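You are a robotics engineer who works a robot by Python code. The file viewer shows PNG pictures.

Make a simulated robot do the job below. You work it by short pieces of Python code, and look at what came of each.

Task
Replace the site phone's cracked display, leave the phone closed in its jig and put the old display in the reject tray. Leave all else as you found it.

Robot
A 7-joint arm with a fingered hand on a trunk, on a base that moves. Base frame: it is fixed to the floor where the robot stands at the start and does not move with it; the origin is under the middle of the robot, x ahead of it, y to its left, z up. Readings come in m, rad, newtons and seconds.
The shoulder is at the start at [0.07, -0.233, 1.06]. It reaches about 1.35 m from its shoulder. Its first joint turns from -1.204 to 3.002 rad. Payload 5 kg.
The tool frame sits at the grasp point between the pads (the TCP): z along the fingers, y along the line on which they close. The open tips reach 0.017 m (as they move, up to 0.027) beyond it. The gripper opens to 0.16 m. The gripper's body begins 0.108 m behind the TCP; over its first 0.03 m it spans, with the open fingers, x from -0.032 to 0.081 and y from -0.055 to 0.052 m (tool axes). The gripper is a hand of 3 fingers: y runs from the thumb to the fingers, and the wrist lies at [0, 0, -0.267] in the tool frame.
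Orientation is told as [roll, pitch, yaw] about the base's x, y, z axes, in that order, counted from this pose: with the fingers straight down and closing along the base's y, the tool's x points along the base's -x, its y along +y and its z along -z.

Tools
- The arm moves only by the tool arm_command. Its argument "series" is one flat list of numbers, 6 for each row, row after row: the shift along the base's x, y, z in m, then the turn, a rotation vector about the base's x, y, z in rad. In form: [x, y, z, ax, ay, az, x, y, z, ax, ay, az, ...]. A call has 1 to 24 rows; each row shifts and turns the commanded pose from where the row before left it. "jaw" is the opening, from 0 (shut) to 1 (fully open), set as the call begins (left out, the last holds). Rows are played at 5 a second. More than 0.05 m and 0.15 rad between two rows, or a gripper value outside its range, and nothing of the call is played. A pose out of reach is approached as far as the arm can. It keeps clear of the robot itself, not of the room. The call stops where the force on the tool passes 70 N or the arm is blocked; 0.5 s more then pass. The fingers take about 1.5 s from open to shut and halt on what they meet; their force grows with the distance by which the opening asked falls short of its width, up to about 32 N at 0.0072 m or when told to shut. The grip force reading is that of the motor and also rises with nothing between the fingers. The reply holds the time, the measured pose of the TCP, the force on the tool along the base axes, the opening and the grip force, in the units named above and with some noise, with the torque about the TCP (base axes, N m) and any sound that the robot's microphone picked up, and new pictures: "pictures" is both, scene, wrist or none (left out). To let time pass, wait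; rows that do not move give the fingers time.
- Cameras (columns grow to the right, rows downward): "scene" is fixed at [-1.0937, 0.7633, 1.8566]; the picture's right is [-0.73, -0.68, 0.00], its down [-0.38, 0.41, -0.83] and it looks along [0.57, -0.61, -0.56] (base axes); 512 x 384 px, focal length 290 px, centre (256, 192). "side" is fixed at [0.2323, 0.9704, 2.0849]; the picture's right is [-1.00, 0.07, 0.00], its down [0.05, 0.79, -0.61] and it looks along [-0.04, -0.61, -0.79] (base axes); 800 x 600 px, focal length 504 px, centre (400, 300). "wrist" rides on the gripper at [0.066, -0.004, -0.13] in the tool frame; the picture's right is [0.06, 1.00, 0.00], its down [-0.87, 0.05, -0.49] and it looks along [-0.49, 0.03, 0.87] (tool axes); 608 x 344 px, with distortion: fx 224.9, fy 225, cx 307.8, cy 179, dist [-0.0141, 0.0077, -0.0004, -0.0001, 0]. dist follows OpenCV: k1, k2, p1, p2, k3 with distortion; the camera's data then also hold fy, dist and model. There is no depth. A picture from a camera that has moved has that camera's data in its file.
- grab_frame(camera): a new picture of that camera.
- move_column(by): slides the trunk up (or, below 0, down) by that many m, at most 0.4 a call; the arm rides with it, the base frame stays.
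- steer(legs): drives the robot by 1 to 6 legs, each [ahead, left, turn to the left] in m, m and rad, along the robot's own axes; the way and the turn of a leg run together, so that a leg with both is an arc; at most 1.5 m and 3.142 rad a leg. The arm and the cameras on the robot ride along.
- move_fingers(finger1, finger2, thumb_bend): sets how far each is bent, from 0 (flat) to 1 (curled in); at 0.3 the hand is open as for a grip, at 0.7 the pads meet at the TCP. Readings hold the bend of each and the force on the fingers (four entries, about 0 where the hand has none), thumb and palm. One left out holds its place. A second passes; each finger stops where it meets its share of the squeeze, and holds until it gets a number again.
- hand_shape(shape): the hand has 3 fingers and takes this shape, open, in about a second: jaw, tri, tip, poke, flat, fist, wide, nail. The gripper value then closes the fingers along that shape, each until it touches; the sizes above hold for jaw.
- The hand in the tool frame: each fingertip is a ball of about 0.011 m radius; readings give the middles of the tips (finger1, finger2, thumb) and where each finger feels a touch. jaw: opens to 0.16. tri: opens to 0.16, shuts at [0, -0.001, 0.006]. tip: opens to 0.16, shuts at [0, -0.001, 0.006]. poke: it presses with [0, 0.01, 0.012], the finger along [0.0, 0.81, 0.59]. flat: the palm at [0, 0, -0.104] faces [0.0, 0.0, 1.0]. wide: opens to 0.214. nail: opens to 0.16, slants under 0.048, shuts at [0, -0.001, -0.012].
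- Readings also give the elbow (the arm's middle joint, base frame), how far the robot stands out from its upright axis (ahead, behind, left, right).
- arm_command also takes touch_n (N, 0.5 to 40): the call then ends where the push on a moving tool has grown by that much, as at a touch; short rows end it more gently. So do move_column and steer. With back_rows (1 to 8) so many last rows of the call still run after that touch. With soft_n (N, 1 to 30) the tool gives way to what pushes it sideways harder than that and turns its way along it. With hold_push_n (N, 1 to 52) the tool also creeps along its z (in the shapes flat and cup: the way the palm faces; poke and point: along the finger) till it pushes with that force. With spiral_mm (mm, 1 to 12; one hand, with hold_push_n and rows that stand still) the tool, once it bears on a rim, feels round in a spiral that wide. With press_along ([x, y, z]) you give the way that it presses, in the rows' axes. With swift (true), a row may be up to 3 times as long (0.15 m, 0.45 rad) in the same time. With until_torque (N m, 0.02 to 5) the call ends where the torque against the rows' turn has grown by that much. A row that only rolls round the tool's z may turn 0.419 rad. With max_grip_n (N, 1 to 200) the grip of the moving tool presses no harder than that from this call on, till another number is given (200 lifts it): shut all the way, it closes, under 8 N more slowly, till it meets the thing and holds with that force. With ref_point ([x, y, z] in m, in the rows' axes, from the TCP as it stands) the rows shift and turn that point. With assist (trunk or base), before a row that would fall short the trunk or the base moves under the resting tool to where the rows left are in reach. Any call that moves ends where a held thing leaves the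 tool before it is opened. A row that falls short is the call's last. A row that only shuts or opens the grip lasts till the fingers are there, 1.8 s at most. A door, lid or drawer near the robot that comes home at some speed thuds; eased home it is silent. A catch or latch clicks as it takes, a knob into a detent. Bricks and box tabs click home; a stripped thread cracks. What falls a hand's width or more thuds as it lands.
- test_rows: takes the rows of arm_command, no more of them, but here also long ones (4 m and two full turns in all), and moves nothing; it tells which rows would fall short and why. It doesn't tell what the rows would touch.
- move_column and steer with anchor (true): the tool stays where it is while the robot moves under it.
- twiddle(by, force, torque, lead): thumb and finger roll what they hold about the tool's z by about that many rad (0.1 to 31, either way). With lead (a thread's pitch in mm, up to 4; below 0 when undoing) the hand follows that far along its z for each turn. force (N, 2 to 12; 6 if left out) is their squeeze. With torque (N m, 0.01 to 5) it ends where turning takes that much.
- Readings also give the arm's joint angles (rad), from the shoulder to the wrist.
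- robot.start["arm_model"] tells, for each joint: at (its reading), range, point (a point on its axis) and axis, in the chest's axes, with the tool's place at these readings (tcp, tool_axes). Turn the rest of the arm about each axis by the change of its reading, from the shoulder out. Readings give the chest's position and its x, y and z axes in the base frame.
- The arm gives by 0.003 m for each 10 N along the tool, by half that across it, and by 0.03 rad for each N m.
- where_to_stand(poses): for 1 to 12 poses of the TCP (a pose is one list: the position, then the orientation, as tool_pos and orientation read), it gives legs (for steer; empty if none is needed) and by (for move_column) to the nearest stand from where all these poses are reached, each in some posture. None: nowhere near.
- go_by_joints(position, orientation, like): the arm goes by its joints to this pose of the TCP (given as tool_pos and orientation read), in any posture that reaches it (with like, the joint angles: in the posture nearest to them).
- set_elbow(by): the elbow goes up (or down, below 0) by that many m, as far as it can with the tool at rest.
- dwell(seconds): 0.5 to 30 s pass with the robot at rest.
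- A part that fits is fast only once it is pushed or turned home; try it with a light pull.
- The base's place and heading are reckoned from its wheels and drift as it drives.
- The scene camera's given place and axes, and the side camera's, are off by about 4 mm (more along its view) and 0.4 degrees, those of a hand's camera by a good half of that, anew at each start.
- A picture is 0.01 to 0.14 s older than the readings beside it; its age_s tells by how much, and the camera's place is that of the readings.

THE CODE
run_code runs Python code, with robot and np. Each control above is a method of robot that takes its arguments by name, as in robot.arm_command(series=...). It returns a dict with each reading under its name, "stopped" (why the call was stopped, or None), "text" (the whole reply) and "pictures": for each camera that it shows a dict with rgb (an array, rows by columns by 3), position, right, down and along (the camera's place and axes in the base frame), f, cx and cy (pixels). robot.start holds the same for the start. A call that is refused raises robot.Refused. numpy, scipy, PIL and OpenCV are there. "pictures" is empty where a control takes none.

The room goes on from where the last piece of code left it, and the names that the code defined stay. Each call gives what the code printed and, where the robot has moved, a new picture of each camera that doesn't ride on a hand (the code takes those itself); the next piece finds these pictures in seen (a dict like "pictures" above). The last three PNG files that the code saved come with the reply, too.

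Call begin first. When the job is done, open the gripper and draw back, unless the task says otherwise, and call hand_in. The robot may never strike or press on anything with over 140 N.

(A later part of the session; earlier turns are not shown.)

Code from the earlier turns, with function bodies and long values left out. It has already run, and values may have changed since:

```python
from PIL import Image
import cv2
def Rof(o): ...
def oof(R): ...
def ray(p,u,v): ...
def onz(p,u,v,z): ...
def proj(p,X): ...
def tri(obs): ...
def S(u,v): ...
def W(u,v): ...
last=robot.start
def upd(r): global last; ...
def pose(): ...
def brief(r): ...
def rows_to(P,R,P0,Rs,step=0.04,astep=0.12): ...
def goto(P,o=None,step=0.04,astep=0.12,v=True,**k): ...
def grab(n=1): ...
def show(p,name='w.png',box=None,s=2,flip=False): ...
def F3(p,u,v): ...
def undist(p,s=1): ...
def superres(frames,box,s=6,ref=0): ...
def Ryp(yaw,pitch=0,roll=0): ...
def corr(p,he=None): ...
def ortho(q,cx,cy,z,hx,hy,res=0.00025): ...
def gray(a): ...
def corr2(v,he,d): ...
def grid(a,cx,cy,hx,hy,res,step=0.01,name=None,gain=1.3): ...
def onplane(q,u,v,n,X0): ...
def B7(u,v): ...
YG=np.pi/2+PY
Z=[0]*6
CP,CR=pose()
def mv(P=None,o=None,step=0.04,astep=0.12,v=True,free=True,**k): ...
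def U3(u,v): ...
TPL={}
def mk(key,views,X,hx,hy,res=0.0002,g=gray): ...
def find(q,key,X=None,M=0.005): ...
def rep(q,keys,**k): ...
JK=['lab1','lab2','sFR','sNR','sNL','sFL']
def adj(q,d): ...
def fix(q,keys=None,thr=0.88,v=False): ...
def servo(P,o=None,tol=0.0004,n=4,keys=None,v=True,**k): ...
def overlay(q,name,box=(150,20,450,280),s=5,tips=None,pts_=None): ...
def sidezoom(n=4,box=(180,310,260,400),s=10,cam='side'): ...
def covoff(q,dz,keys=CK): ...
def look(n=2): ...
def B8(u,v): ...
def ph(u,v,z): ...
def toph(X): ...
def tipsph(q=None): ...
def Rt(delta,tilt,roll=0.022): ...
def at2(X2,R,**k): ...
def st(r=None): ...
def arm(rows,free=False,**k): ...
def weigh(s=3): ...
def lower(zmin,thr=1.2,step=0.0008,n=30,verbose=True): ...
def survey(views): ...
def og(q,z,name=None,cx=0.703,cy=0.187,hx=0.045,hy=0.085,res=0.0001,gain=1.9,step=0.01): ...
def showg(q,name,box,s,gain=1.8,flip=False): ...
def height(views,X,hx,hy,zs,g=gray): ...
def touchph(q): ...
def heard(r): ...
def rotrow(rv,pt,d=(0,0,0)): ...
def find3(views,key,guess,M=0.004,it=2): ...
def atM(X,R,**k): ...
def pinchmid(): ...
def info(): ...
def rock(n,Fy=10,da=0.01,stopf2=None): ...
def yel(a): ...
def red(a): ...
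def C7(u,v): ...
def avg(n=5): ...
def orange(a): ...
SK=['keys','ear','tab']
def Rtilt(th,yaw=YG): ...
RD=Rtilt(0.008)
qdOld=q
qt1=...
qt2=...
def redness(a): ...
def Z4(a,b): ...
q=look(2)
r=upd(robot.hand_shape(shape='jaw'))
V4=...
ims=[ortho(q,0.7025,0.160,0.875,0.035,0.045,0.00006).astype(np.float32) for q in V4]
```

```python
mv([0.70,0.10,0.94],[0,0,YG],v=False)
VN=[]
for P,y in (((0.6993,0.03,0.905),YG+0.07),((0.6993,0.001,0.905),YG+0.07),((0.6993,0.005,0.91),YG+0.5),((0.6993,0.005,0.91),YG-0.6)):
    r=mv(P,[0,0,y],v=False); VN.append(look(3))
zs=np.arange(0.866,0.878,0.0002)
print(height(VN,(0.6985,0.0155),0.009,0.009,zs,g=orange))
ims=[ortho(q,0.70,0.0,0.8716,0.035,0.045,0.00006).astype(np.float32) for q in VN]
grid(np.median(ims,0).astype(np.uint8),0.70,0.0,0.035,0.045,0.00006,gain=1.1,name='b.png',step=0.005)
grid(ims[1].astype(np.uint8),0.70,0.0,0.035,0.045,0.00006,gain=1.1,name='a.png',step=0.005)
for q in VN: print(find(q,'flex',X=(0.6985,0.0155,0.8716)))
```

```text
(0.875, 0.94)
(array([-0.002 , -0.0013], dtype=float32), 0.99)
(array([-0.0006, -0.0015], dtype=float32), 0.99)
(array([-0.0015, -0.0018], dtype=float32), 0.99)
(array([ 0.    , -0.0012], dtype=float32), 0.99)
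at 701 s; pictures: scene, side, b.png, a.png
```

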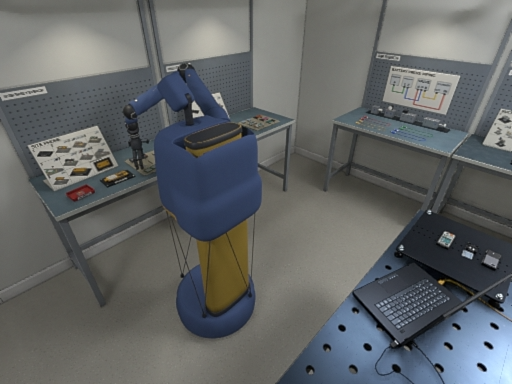

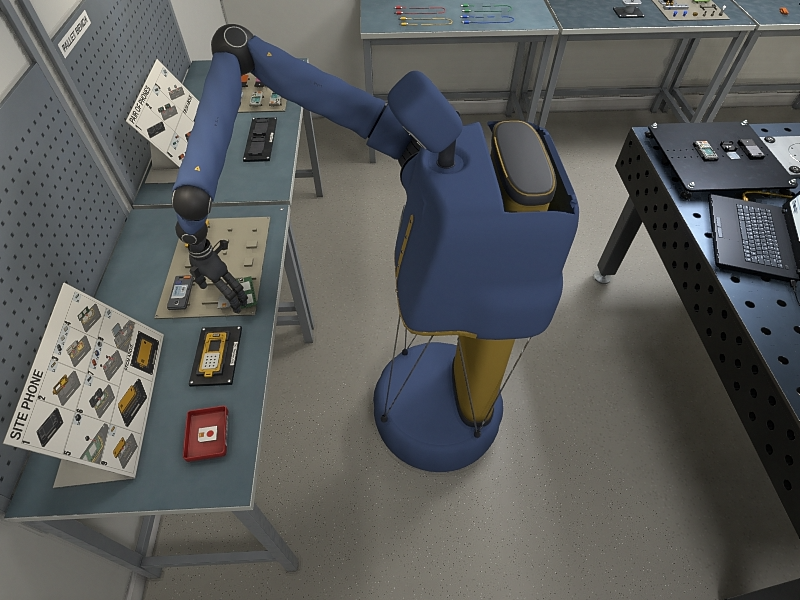

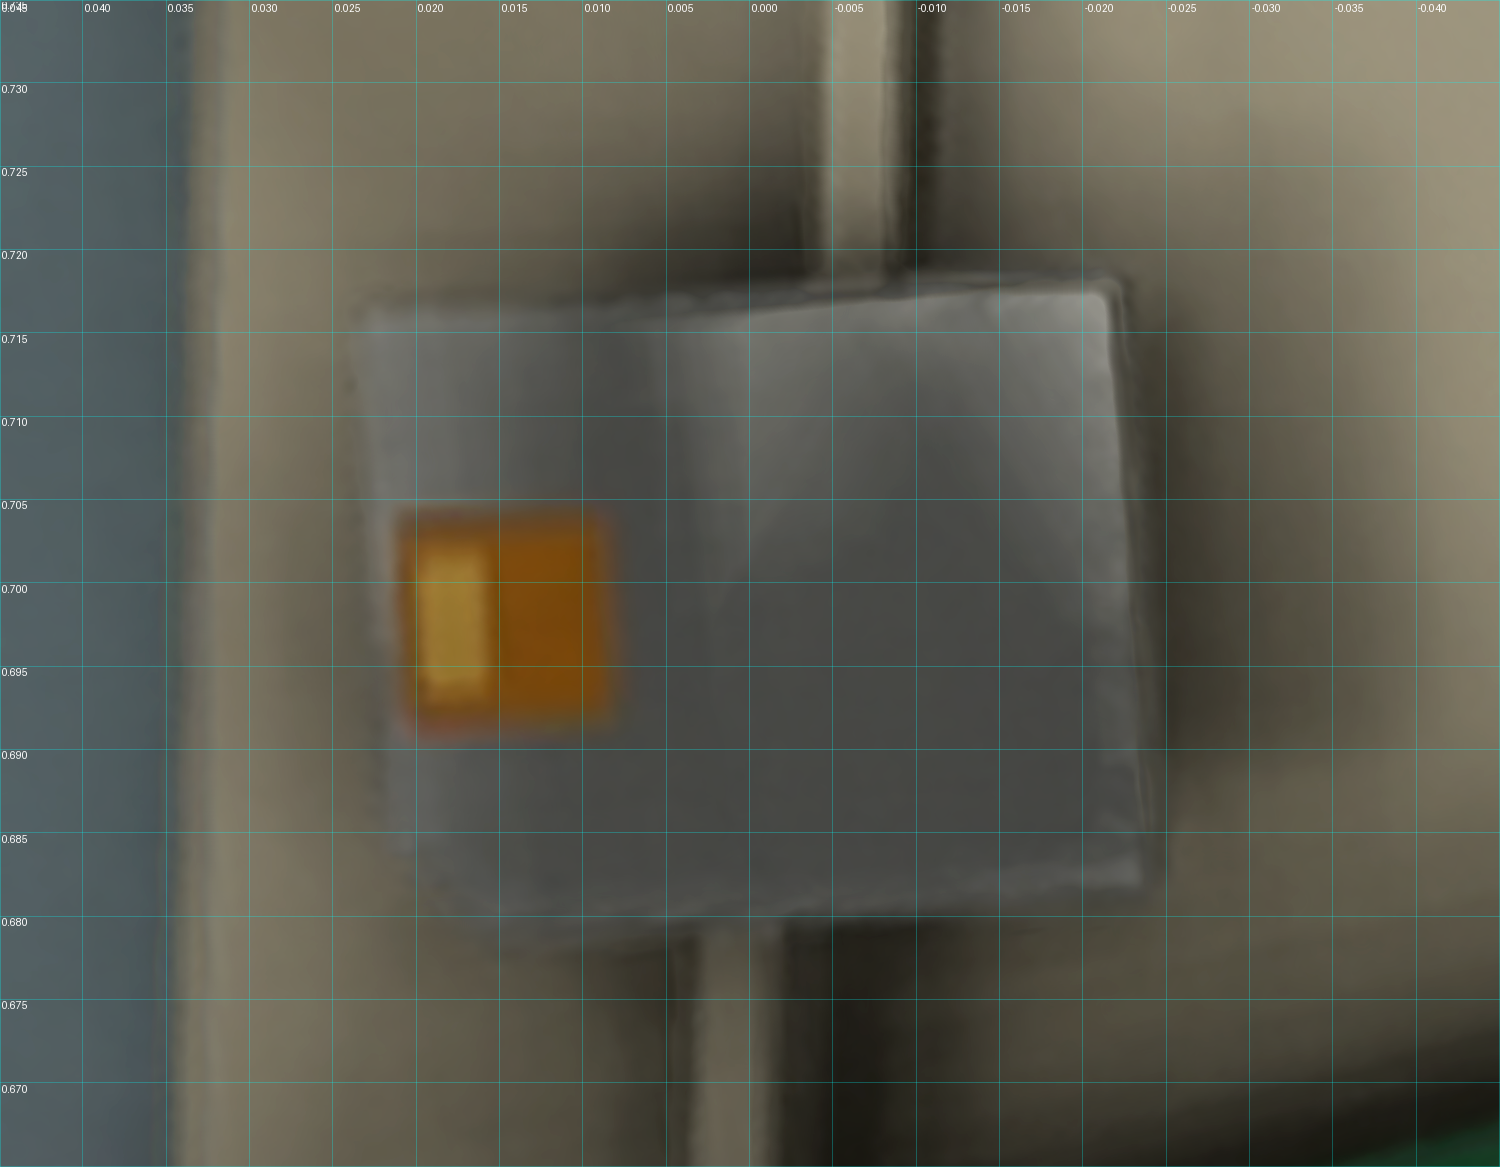

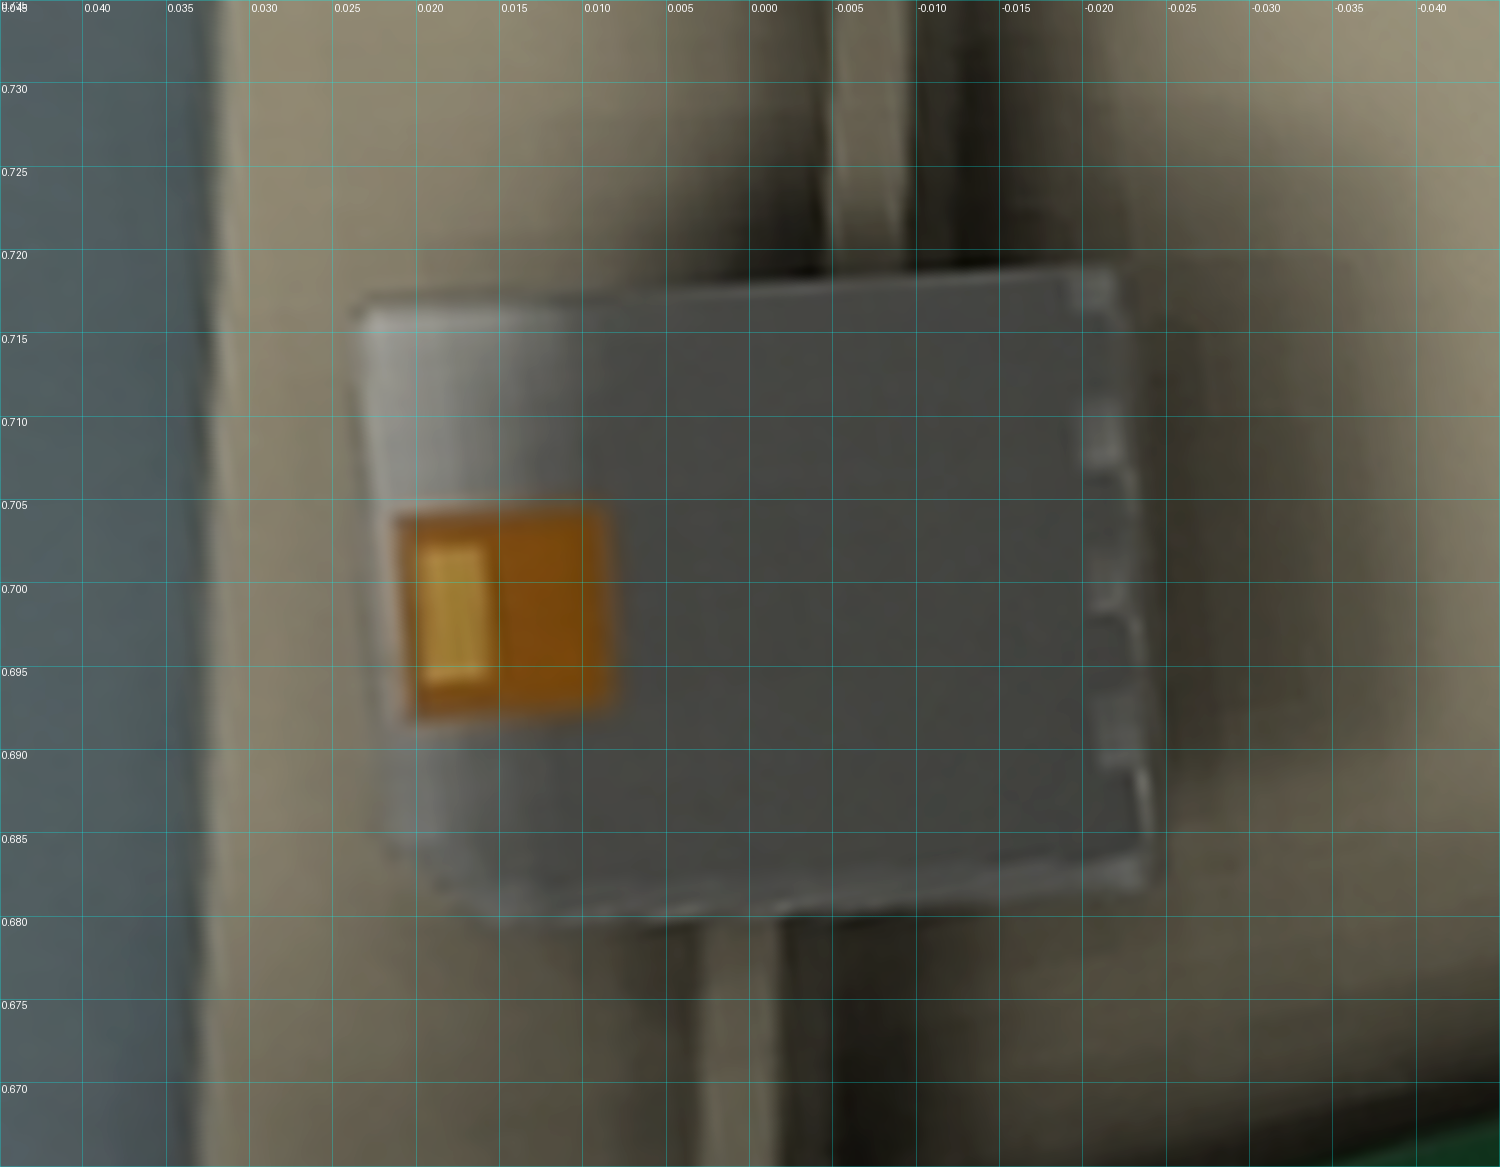

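```python
YN=np.pi/2+0.057
mv([0.7,0.0,0.93],[0,0,YN],v=False)
r=upd(robot.hand_shape(shape='nail')); arm([Z]*8,jaw=0.09)
RN=Rtilt(0.008,YN)
mv([0.7,0.0,0.890],RN); mv([0.7,0.0,0.878],RN,step=0.004)
lower(0.866,thr=0.7,step=0.0007); info()
q=look(3); print(q['tp'],[None if t is None else (q['tp']+q['tR']@np.array(t)).round(4) for t in (last.get('touch') or [])])
zt=CP[2]
mv(CP+[0,0,0.006],step=0.003,v=False)
arm([Z]*6,jaw=0.235); info()
q=look(3); print(q['tp']); showg(q,'w.png',(200,90,420,250),6,gain=1.7); qn0=q
```

```text
t 709.2 pos [0.6982, 0.0008, 0.8898] ori [0.01, -0.001, 1.631] F [0.4, -0.9, 0.1] M [-0.01, -0.03, 0.01] open 0.0147 gf 0.1 stop None
t 710.1 pos [0.6999, 0.0004, 0.8777] ori [0.01, -0.001, 1.631] F [0.4, 0.2, 0.9] M [-0.02, 0.03, 0.02] open 0.0147 gf 0.1 stop None
0.8773 pos [0.6997, 0.0005, 0.878] [0.008, -0.001, 1.631] F [0.07, 0.12, 0.09] M [0.0, -0.02, -0.01] open 0.0147 gf 0.1 ff [0.0, 0.1, 0.1] 
0.8766 pos [0.7005, 0.0003, 0.8755] [0.008, -0.001, 1.631] F [-0.02, -0.13, -0.5] M [-0.01, 0.01, 0.01] open 0.0147 gf 0.1 ff [0.0, 0.0, 0.0] 
0.8759 pos [0.7004, 0.0003, 0.8755] [0.008, -0.001, 1.631] F [-0.28, 0.25, 0.15] M [0.01, 0.03, 0.03] open 0.0147 gf 0.2 ff [0.0, 0.1, 0.0] 
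0.8752 pos [0.6997, -0.0007, 0.8737] [0.008, -0.001, 1.631] F [-0.16, 0.35, 0.04] M [0.01, 0.03, 0.0] open 0.0147 gf 0.2 ff [0.0, 0.0, 0.0] 
0.8745 pos [0.7001, -0.0008, 0.8734] [0.008, -0.001, 1.631] F [0.03, 0.01, 0.26] M [0.0, 0.01, 0.04] open 0.0147 gf 0.0 ff [0.0, 0.0, 0.0] 
0.8738 pos [0.7002, 0.0011, 0.8737] [0.008, -0.001, 1.631] F [0.21, 0.18, 0.23] M [0.03, -0.01, -0.01] open 0.0147 gf 0.1 ff [0.1, 0.0, 0.0] 
0.8731 pos [0.6992, 0.0001, 0.8732] [0.008, -0.001, 1.631] F [0.0, -0.14, -0.14] M [-0.04, -0.01, -0.04] open 0.0147 gf 0.1 ff [0.0, 0.0, 0.1] 
0.8724 pos [0.6992, 0.0001, 0.8732] [0.008, -0.001, 1.631] F [-0.09, -0.39, 0.32] M [-0.01, 0.01, -0.04] open 0.0147 gf 0.0 ff [0.1, 0.0, 0.0] 
0.8717 pos [0.6998, -0.0011, 0.8714] [0.008, -0.001, 1.631] F [0.04, 0.22, -0.1] M [0.02, 0.02, -0.02] open 0.0147 gf 0.0 ff [0.1, 0.0, 0.1] 
0.8710 pos [0.6993, 0.001, 0.8721] [0.008, -0.001, 1.631] F [-0.3, -0.17, -0.47] M [-0.05, -0.02, 0.01] open 0.0147 gf 0.0 ff [0.1, 0.0, 0.0] 
0.8703 pos [0.6985, -0.0001, 0.8696] [0.008, -0.001, 1.631] F [-0.18, -0.02, 1.15] M [-0.01, 0.01, -0.03] open 0.0148 gf 0.1 ff [0.3, 0.1, 0.6] 
pos [0.6985, -0.0001, 0.8696] [0.008, -0.001, 1.631] F [-0.18, -0.02, 1.15] M [-0.01, 0.01, -0.03] open 0.0148 gf 0.1 ff [0.3, 0.1, 0.6] 
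    [0.72, 0.72, 0.57] [[0.0154, 0.0184, -0.0127], [-0.0155, 0.0182, -0.0127], [-0.0005, -0.0194, -0.0131]] [None, None, [-0.0005, -0.0188, -0.0027]]
[ 0.6993 -0.0004  0.8693] [None, None, array([0.7181, 0.0012, 0.8719])]
pos [0.6998, -0.0001, 0.8757] [0.008, -0.001, 1.631] F [-0.05, 0.2, -0.07] M [0.03, -0.02, -0.02] open 0.0363 gf 0.1 ff [0.1, 0.0, 0.1] 
    [0.65, 0.65, 0.5] [[0.0155, 0.029, -0.0125], [-0.0158, 0.0303, -0.0115], [-0.0002, -0.0312, -0.0133]] None
[0.6981 0.0002 0.876 ]
at 723 s; pictures: scene, side, w.png
```

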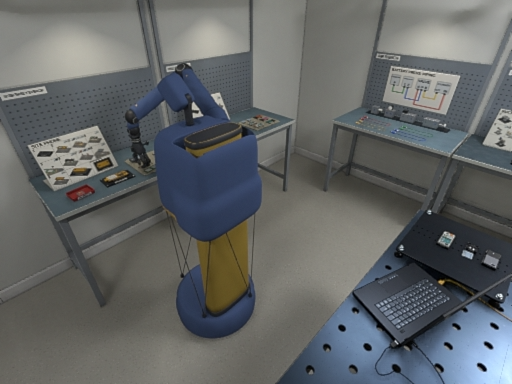

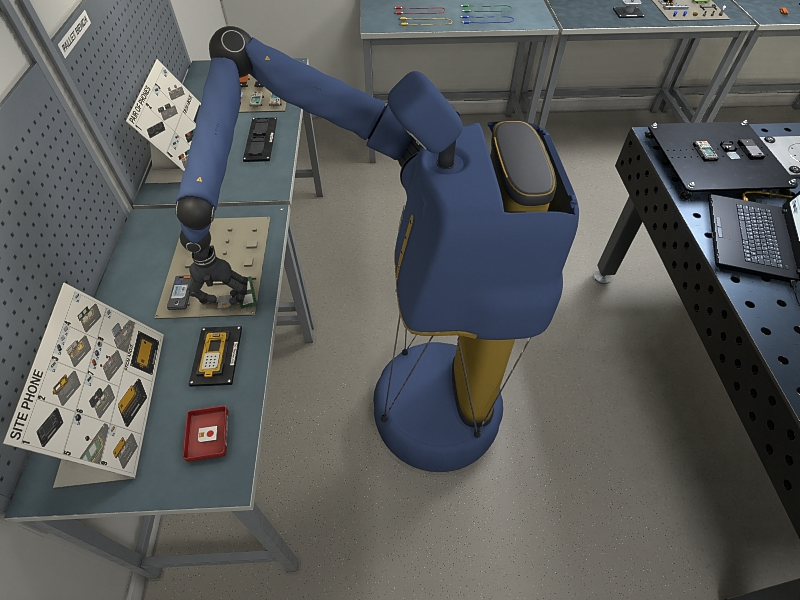

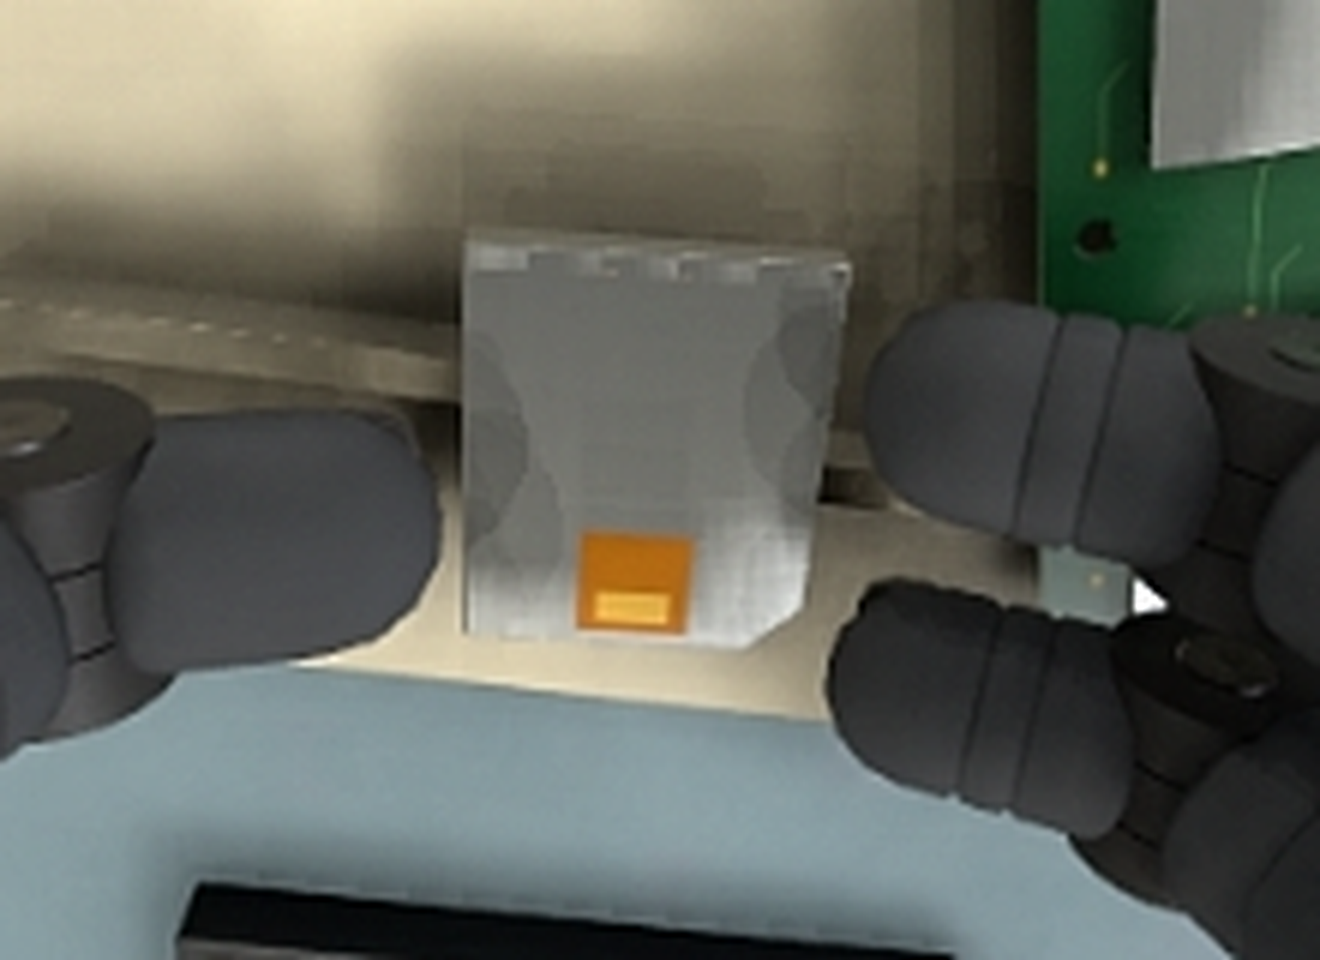

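```python
mv([0.7000,-0.0007,0.872],RN,step=0.003)
lower(0.8683,thr=0.8,step=0.0006); info()
q=look(3); print(q['tp'])
def tview(q,zt=-0.003,hx=0.032,hy=0.03,res=0.0001):
    # ortho picture in the tool frame: rows = -tool x, columns = tool y
    xs=np.arange(hx,-hx,-res); ys=np.arange(-hy,hy,res)
    X,Y=np.meshgrid(xs,ys,indexing='ij'); P=np.stack([X,Y,np.full_like(X,zt)],-1).reshape(-1,3)@q['tR'].T+q['tp']
    uv=proj(q,P).reshape(len(xs),len(ys),2).astype(np.float32)
    return cv2.remap(q['rgb'].astype(np.float32),uv[...,0],uv[...,1],cv2.INTER_CUBIC)
def sbs(qs,name,gain=1.6,**k):
    ims=[]
    for q in qs:
        a=np.clip(tview(q,**k)*gain,0,255).astype(np.uint8).copy()
        a[20::50,:]=(a[20::50,:]*0.5+np.array([0,127,127])).astype(np.uint8); a[:,::50]=(a[:,::50]*0.5+np.array([0,127,127])).astype(np.uint8)
        ims.append(a)
    im=Image.fromarray(np.hstack(ims)); im.resize((int(im.width*1.4),int(im.height*1.4)),Image.LANCZOS).save(name)
sbs([qt1,q],'a.png')
```

```text
t 723.6 pos [0.7003, 0.0001, 0.872] ori [0.01, -0.001, 1.631] F [-0.2, 0.2, -0.1] M [-0.01, 0.0, 0.02] open 0.0363 gf 0.1 stop None
0.8714 pos [0.6993, -0.0016, 0.8718] [0.008, -0.001, 1.631] F [0.07, -0.38, -0.22] M [-0.01, 0.02, -0.02] open 0.0363 gf 0.0 ff [0.1, 0.0, 0.0] 
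0.8708 pos [0.6994, -0.0017, 0.8718] [0.008, -0.001, 1.631] F [0.0, 0.02, 0.17] M [-0.03, 0.03, -0.01] open 0.0363 gf 0.1 ff [0.0, 0.1, 0.0] 
0.8702 pos [0.7001, -0.0013, 0.8698] [0.008, -0.001, 1.631] F [0.03, -0.14, -0.46] M [-0.02, 0.0, 0.02] open 0.0363 gf 0.0 ff [0.1, 0.0, 0.0] 
0.8696 pos [0.7002, -0.0013, 0.8699] [0.008, -0.001, 1.631] F [0.17, 0.15, -0.2] M [0.02, -0.03, 0.02] open 0.0363 gf 0.0 ff [0.0, 0.0, 0.0] 
0.8690 pos [0.7, 0.0006, 0.8699] [0.008, -0.001, 1.631] F [0.03, 0.23, -0.07] M [-0.01, 0.0, 0.01] open 0.0365 gf 0.1 ff [0.0, 0.1, 0.1] 
0.8684 pos [0.7, 0.0005, 0.8699] [0.008, -0.001, 1.631] F [-0.29, 0.09, -0.13] M [-0.03, 0.02, 0.01] open 0.0365 gf 0.0 ff [0.1, 0.0, 0.1] 
pos [0.7, 0.0005, 0.8699] [0.008, -0.001, 1.631] F [-0.29, 0.09, -0.13] M [-0.03, 0.02, 0.01] open 0.0365 gf 0.0 ff [0.1, 0.0, 0.1] 
    [0.65, 0.65, 0.5] [[0.0155, 0.029, -0.0125], [-0.0158, 0.0303, -0.0115], [-0.0002, -0.0312, -0.0133]] None
[ 0.6992 -0.0001  0.8689]
at 729 s; pictures: scene, side, a.png
```

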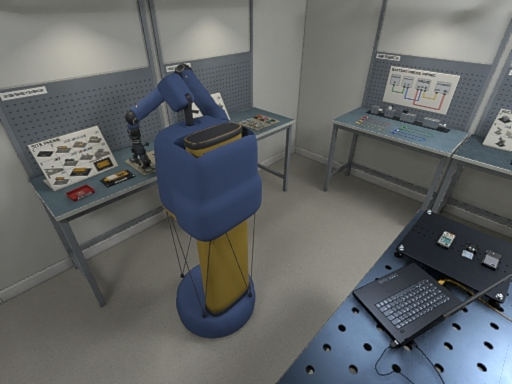

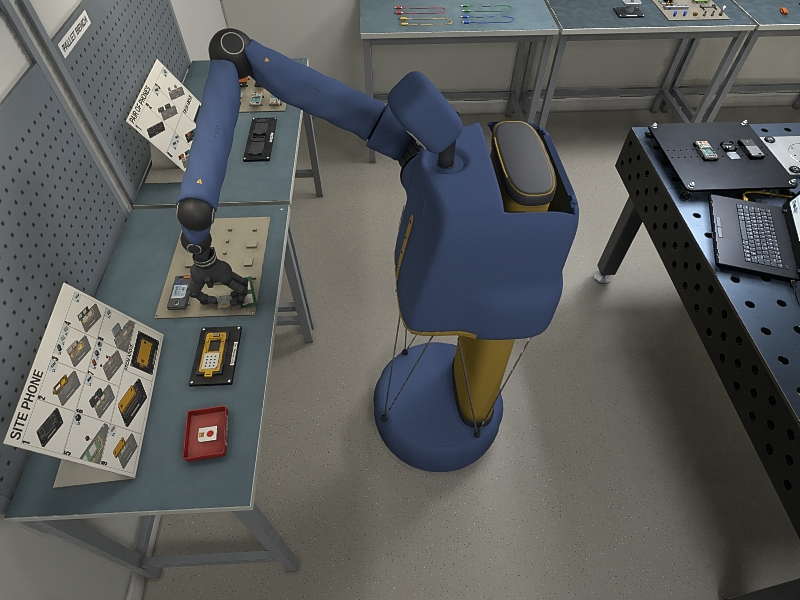

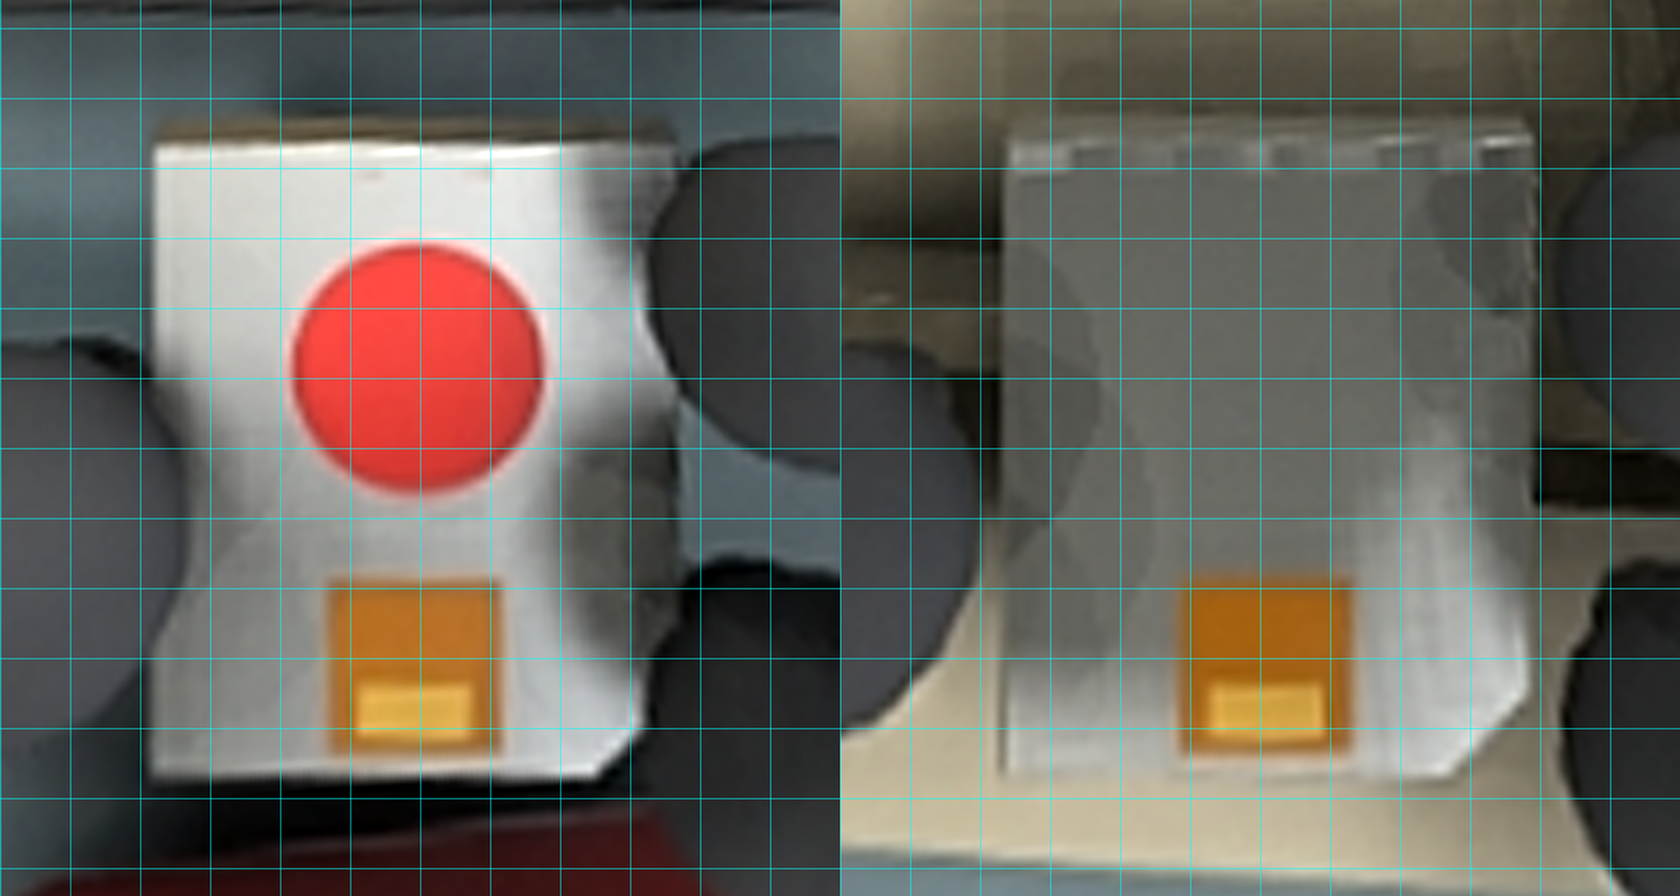

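```python
arm([[0,0,-0.0009,0,0,0],Z,Z,Z]); st()
r=arm([Z]*10,jaw=0.10,max_grip_n=5); info(); avg(3)
q1=look(2); print(q1['tp'])
ok=min(r['finger forces'][k] for k in (0,1,4))>0.8 and r['opening']>0.026
if ok:
    for i in range(4):
        r=arm([[0,0,0.001,0,0,0],Z,Z,Z]); st()
        if r['stopped']: break
    avg(3)
q=look(3); print(q['tp'])
sbs([qt1,q],'a.png')
```

```text
pos [0.6991, 0.0004, 0.8673] [0.008, -0.001, 1.631] F [0.09, 0.46, -0.05] M [0.0, 0.02, -0.01] open 0.0365 gf 0.0 ff [0.0, 0.1, 0.0] 
pos [0.6992, 0.0004, 0.8675] [0.01, -0.001, 1.631] F [0.26, -0.01, 0.89] M [0.01, 0.04, 0.0] open 0.0291 gf 5.5 ff [2.5, 2.3, 5.0] 
    [0.68, 0.68, 0.52] [[0.0147, 0.0238, -0.0119], [-0.0142, 0.0244, -0.012], [-0.001, -0.0282, -0.0131]] [[0.0145, 0.0174, -0.002], [-0.0138, 0.0175, -0.0029], [0.0003, -0.0202, -0.002]]
tips [[14.7, 23.8, -11.9], [-14.2, 24.4, -12.0], [-1.0, -28.2, -13.1]] touch [[15.3, 18.1, -1.9], [-13.9, 18.0, -3.2], [0.4, -20.5, -1.7]] ff [2.6 2.5 5.1]
[ 0.6991 -0.0002  0.8672]
pos [0.699, 0.0002, 0.8686] [0.008, -0.001, 1.631] F [-0.09, -0.05, 0.27] M [-0.04, -0.02, -0.02] open 0.0291 gf 4.9 ff [2.6, 2.5, 4.8] 
pos [0.7003, -0.0012, 0.8696] [0.008, -0.001, 1.631] F [-0.39, 0.09, -0.35] M [0.0, 0.0, 0.02] open 0.0291 gf 4.7 ff [2.5, 2.5, 4.8] 
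pos [0.7002, -0.001, 0.8704] [0.008, -0.001, 1.631] F [0.28, 0.14, -0.18] M [0.01, -0.02, 0.02] open 0.0291 gf 4.7 ff [2.7, 2.5, 4.9] 
pos [0.6995, 0.0003, 0.8712] [0.008, -0.001, 1.631] F [0.12, -0.3, -0.28] M [0.03, 0.0, -0.02] open 0.0291 gf 4.7 ff [2.6, 2.4, 4.7] 
tips [[15.3, 24.6, -11.6], [-14.3, 24.3, -10.3], [-1.0, -28.2, -13.1]] touch [[15.0, 17.7, -2.1], [-14.0, 17.8, -1.7], [0.9, -19.6, -2.1]] ff [2.6 1.8 4.4]
[ 0.6983 -0.0004  0.8724]
at 739 s; pictures: scene, side, a.png
```

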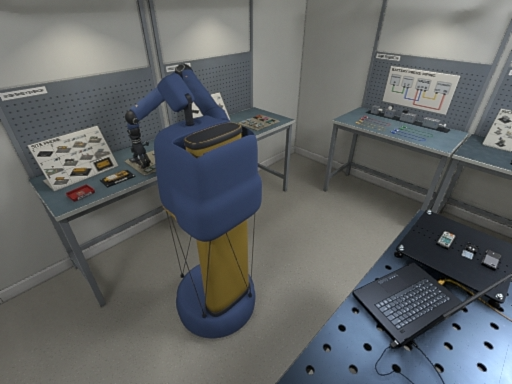

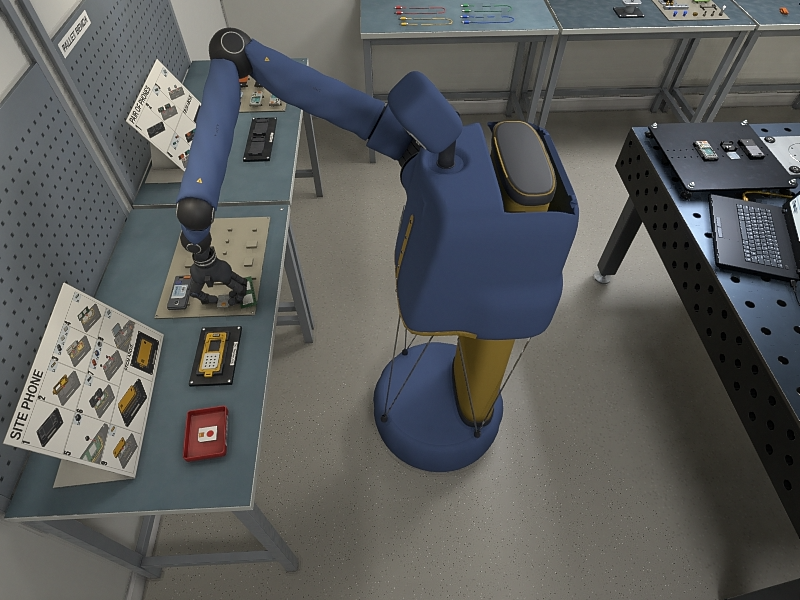

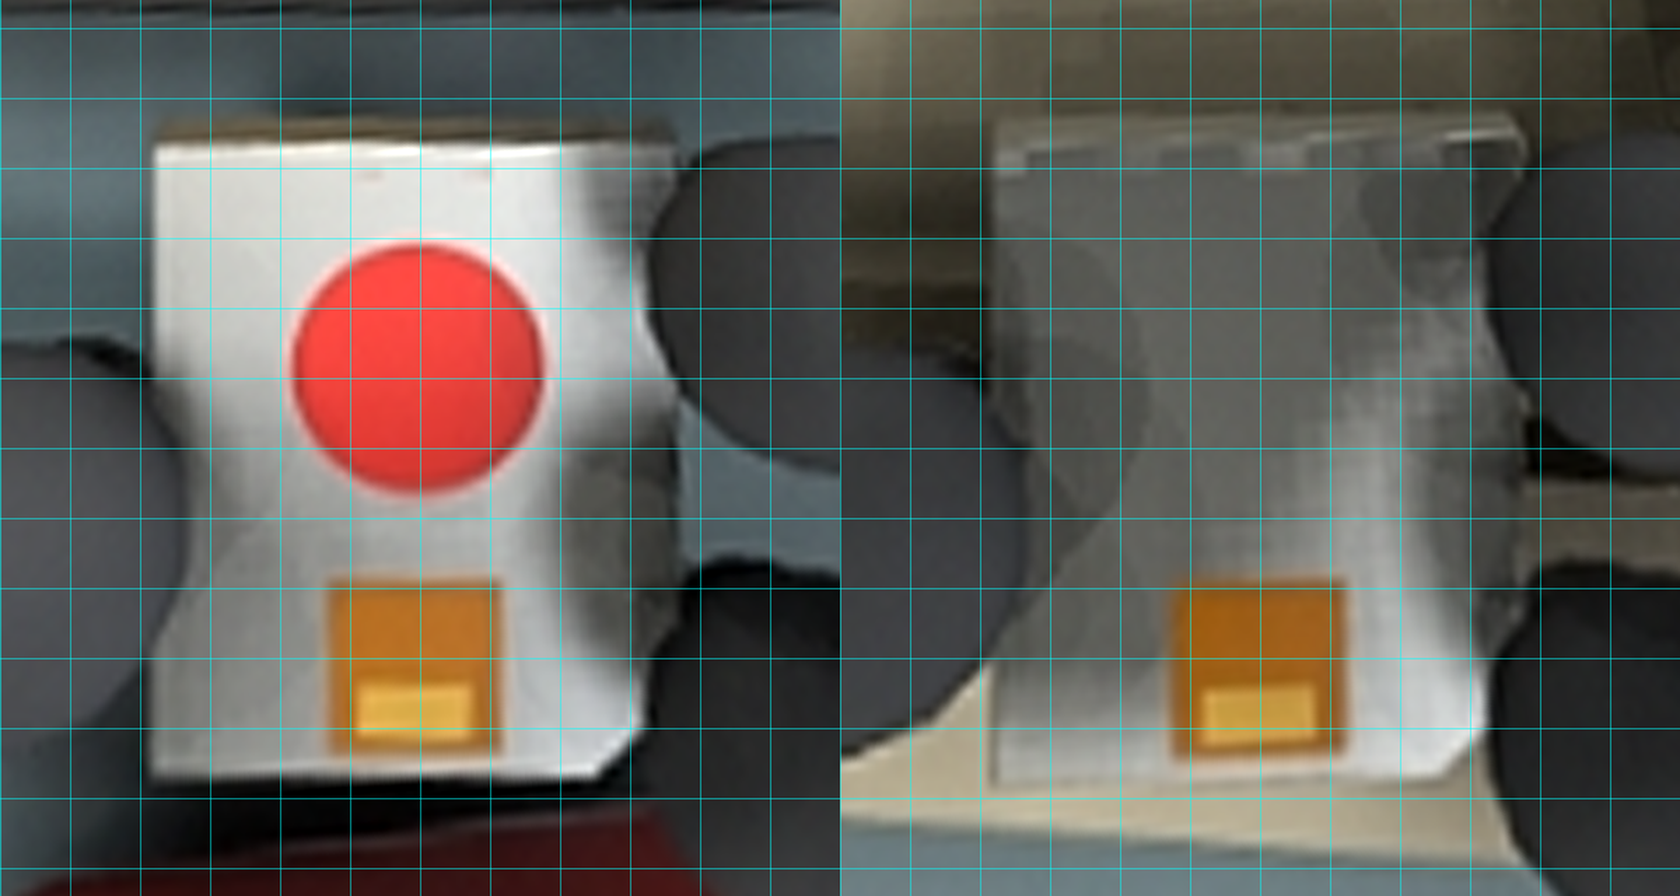

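```python
r=mv([CP[0],CP[1],0.889],RN,step=0.003)
r=mv([0.7037,0.1585,0.889],RD,step=0.006); info()
r=mv([0.7037,0.1585,0.880],RD,step=0.002); info()
def doff(n=3,zt=0.0031,show_=True):
    q=fix(look(n),JK)
    sh=np.mean([find(q,k)[0] for k in ('keys','ear')],0)
    X=TPL['flex'][0].copy(); X[2]=q['tp'][2]+zt
    d,s=find(q,'flex',X=X)
    print('tp',q['tp'].round(4),'shell',(1000*sh).round(1),'flex-shell',(1000*(d-sh)).round(1),s,'yaw',round(np.arctan2(-q['tR'][1,0],-q['tR'][0,0])-YG,4))
    return q,d-sh
for v in (qdOld,):
    sh=np.mean([find(v,k)[0] for k in ('keys','ear')],0); X=TPL['flex'][0].copy(); X[2]=v['tp'][2]+0.0027; print('old',1000*(find(v,'flex',X=X)[0]-sh))
q,d=doff()
og(q,q['tp'][2]+0.003,'a.png',cx=0.7034,cy=0.16,hx=0.035,hy=0.045,res=0.00006,gain=1.5,step=0.005)
showg(q,'w.png',(200,90,420,250),6,gain=1.5)
```

```text
t 740.9 pos [0.6992, -0.0002, 0.8895] ori [0.008, -0.001, 1.631] F [0.1, -0.1, 0.5] M [0.01, 0.01, -0.03] open 0.0286 gf 5.0 stop None
t 747.0 pos [0.7019, 0.1589, 0.8878] ori [0.011, -0.001, 1.558] F [-0.4, 0.1, 0.3] M [0.02, -0.02, 0.02] open 0.029 gf 5.5 stop None
pos [0.7019, 0.1589, 0.8878] [0.011, -0.001, 1.558] F [-0.4, 0.1, 0.3] M [0.02, -0.02, 0.02] open 0.029 gf 5.5 ff [2.2, 2.3, 4.4] 
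    [0.68, 0.68, 0.52] [[0.0152, 0.0245, -0.0117], [-0.0153, 0.0238, -0.0118], [-0.001, -0.0282, -0.0131]] [[0.0144, 0.0181, -0.0019], [-0.0148, 0.0181, -0.0019], [-0.0002, -0.0196, -0.0024]]
t 748.6 pos [0.7016, 0.1591, 0.8804] ori [0.009, -0.003, 1.558] F [0.6, 0.5, 0.3] M [0.01, 0.01, -0.01] open 0.0287 gf 5.0 stop None
pos [0.7016, 0.1591, 0.8804] [0.009, -0.003, 1.558] F [0.6, 0.5, 0.3] M [0.01, 0.01, -0.01] open 0.0287 gf 5.0 ff [2.7, 1.8, 4.5] 
    [0.68, 0.68, 0.52] [[0.0152, 0.0245, -0.0117], [-0.0143, 0.0236, -0.0108], [-0.001, -0.0282, -0.0131]] [[0.0143, 0.0182, -0.0016], [-0.0145, 0.0179, -0.0024], [0.0007, -0.0202, -0.0022]]
old [ 0.18   -0.0306]
tp [0.7023 0.1587 0.8798] shell [1.  0.1] flex-shell [-0.9 -0.1] 1.0 yaw 0.0045
at 749 s; pictures: scene, side, a.png, w.png
```

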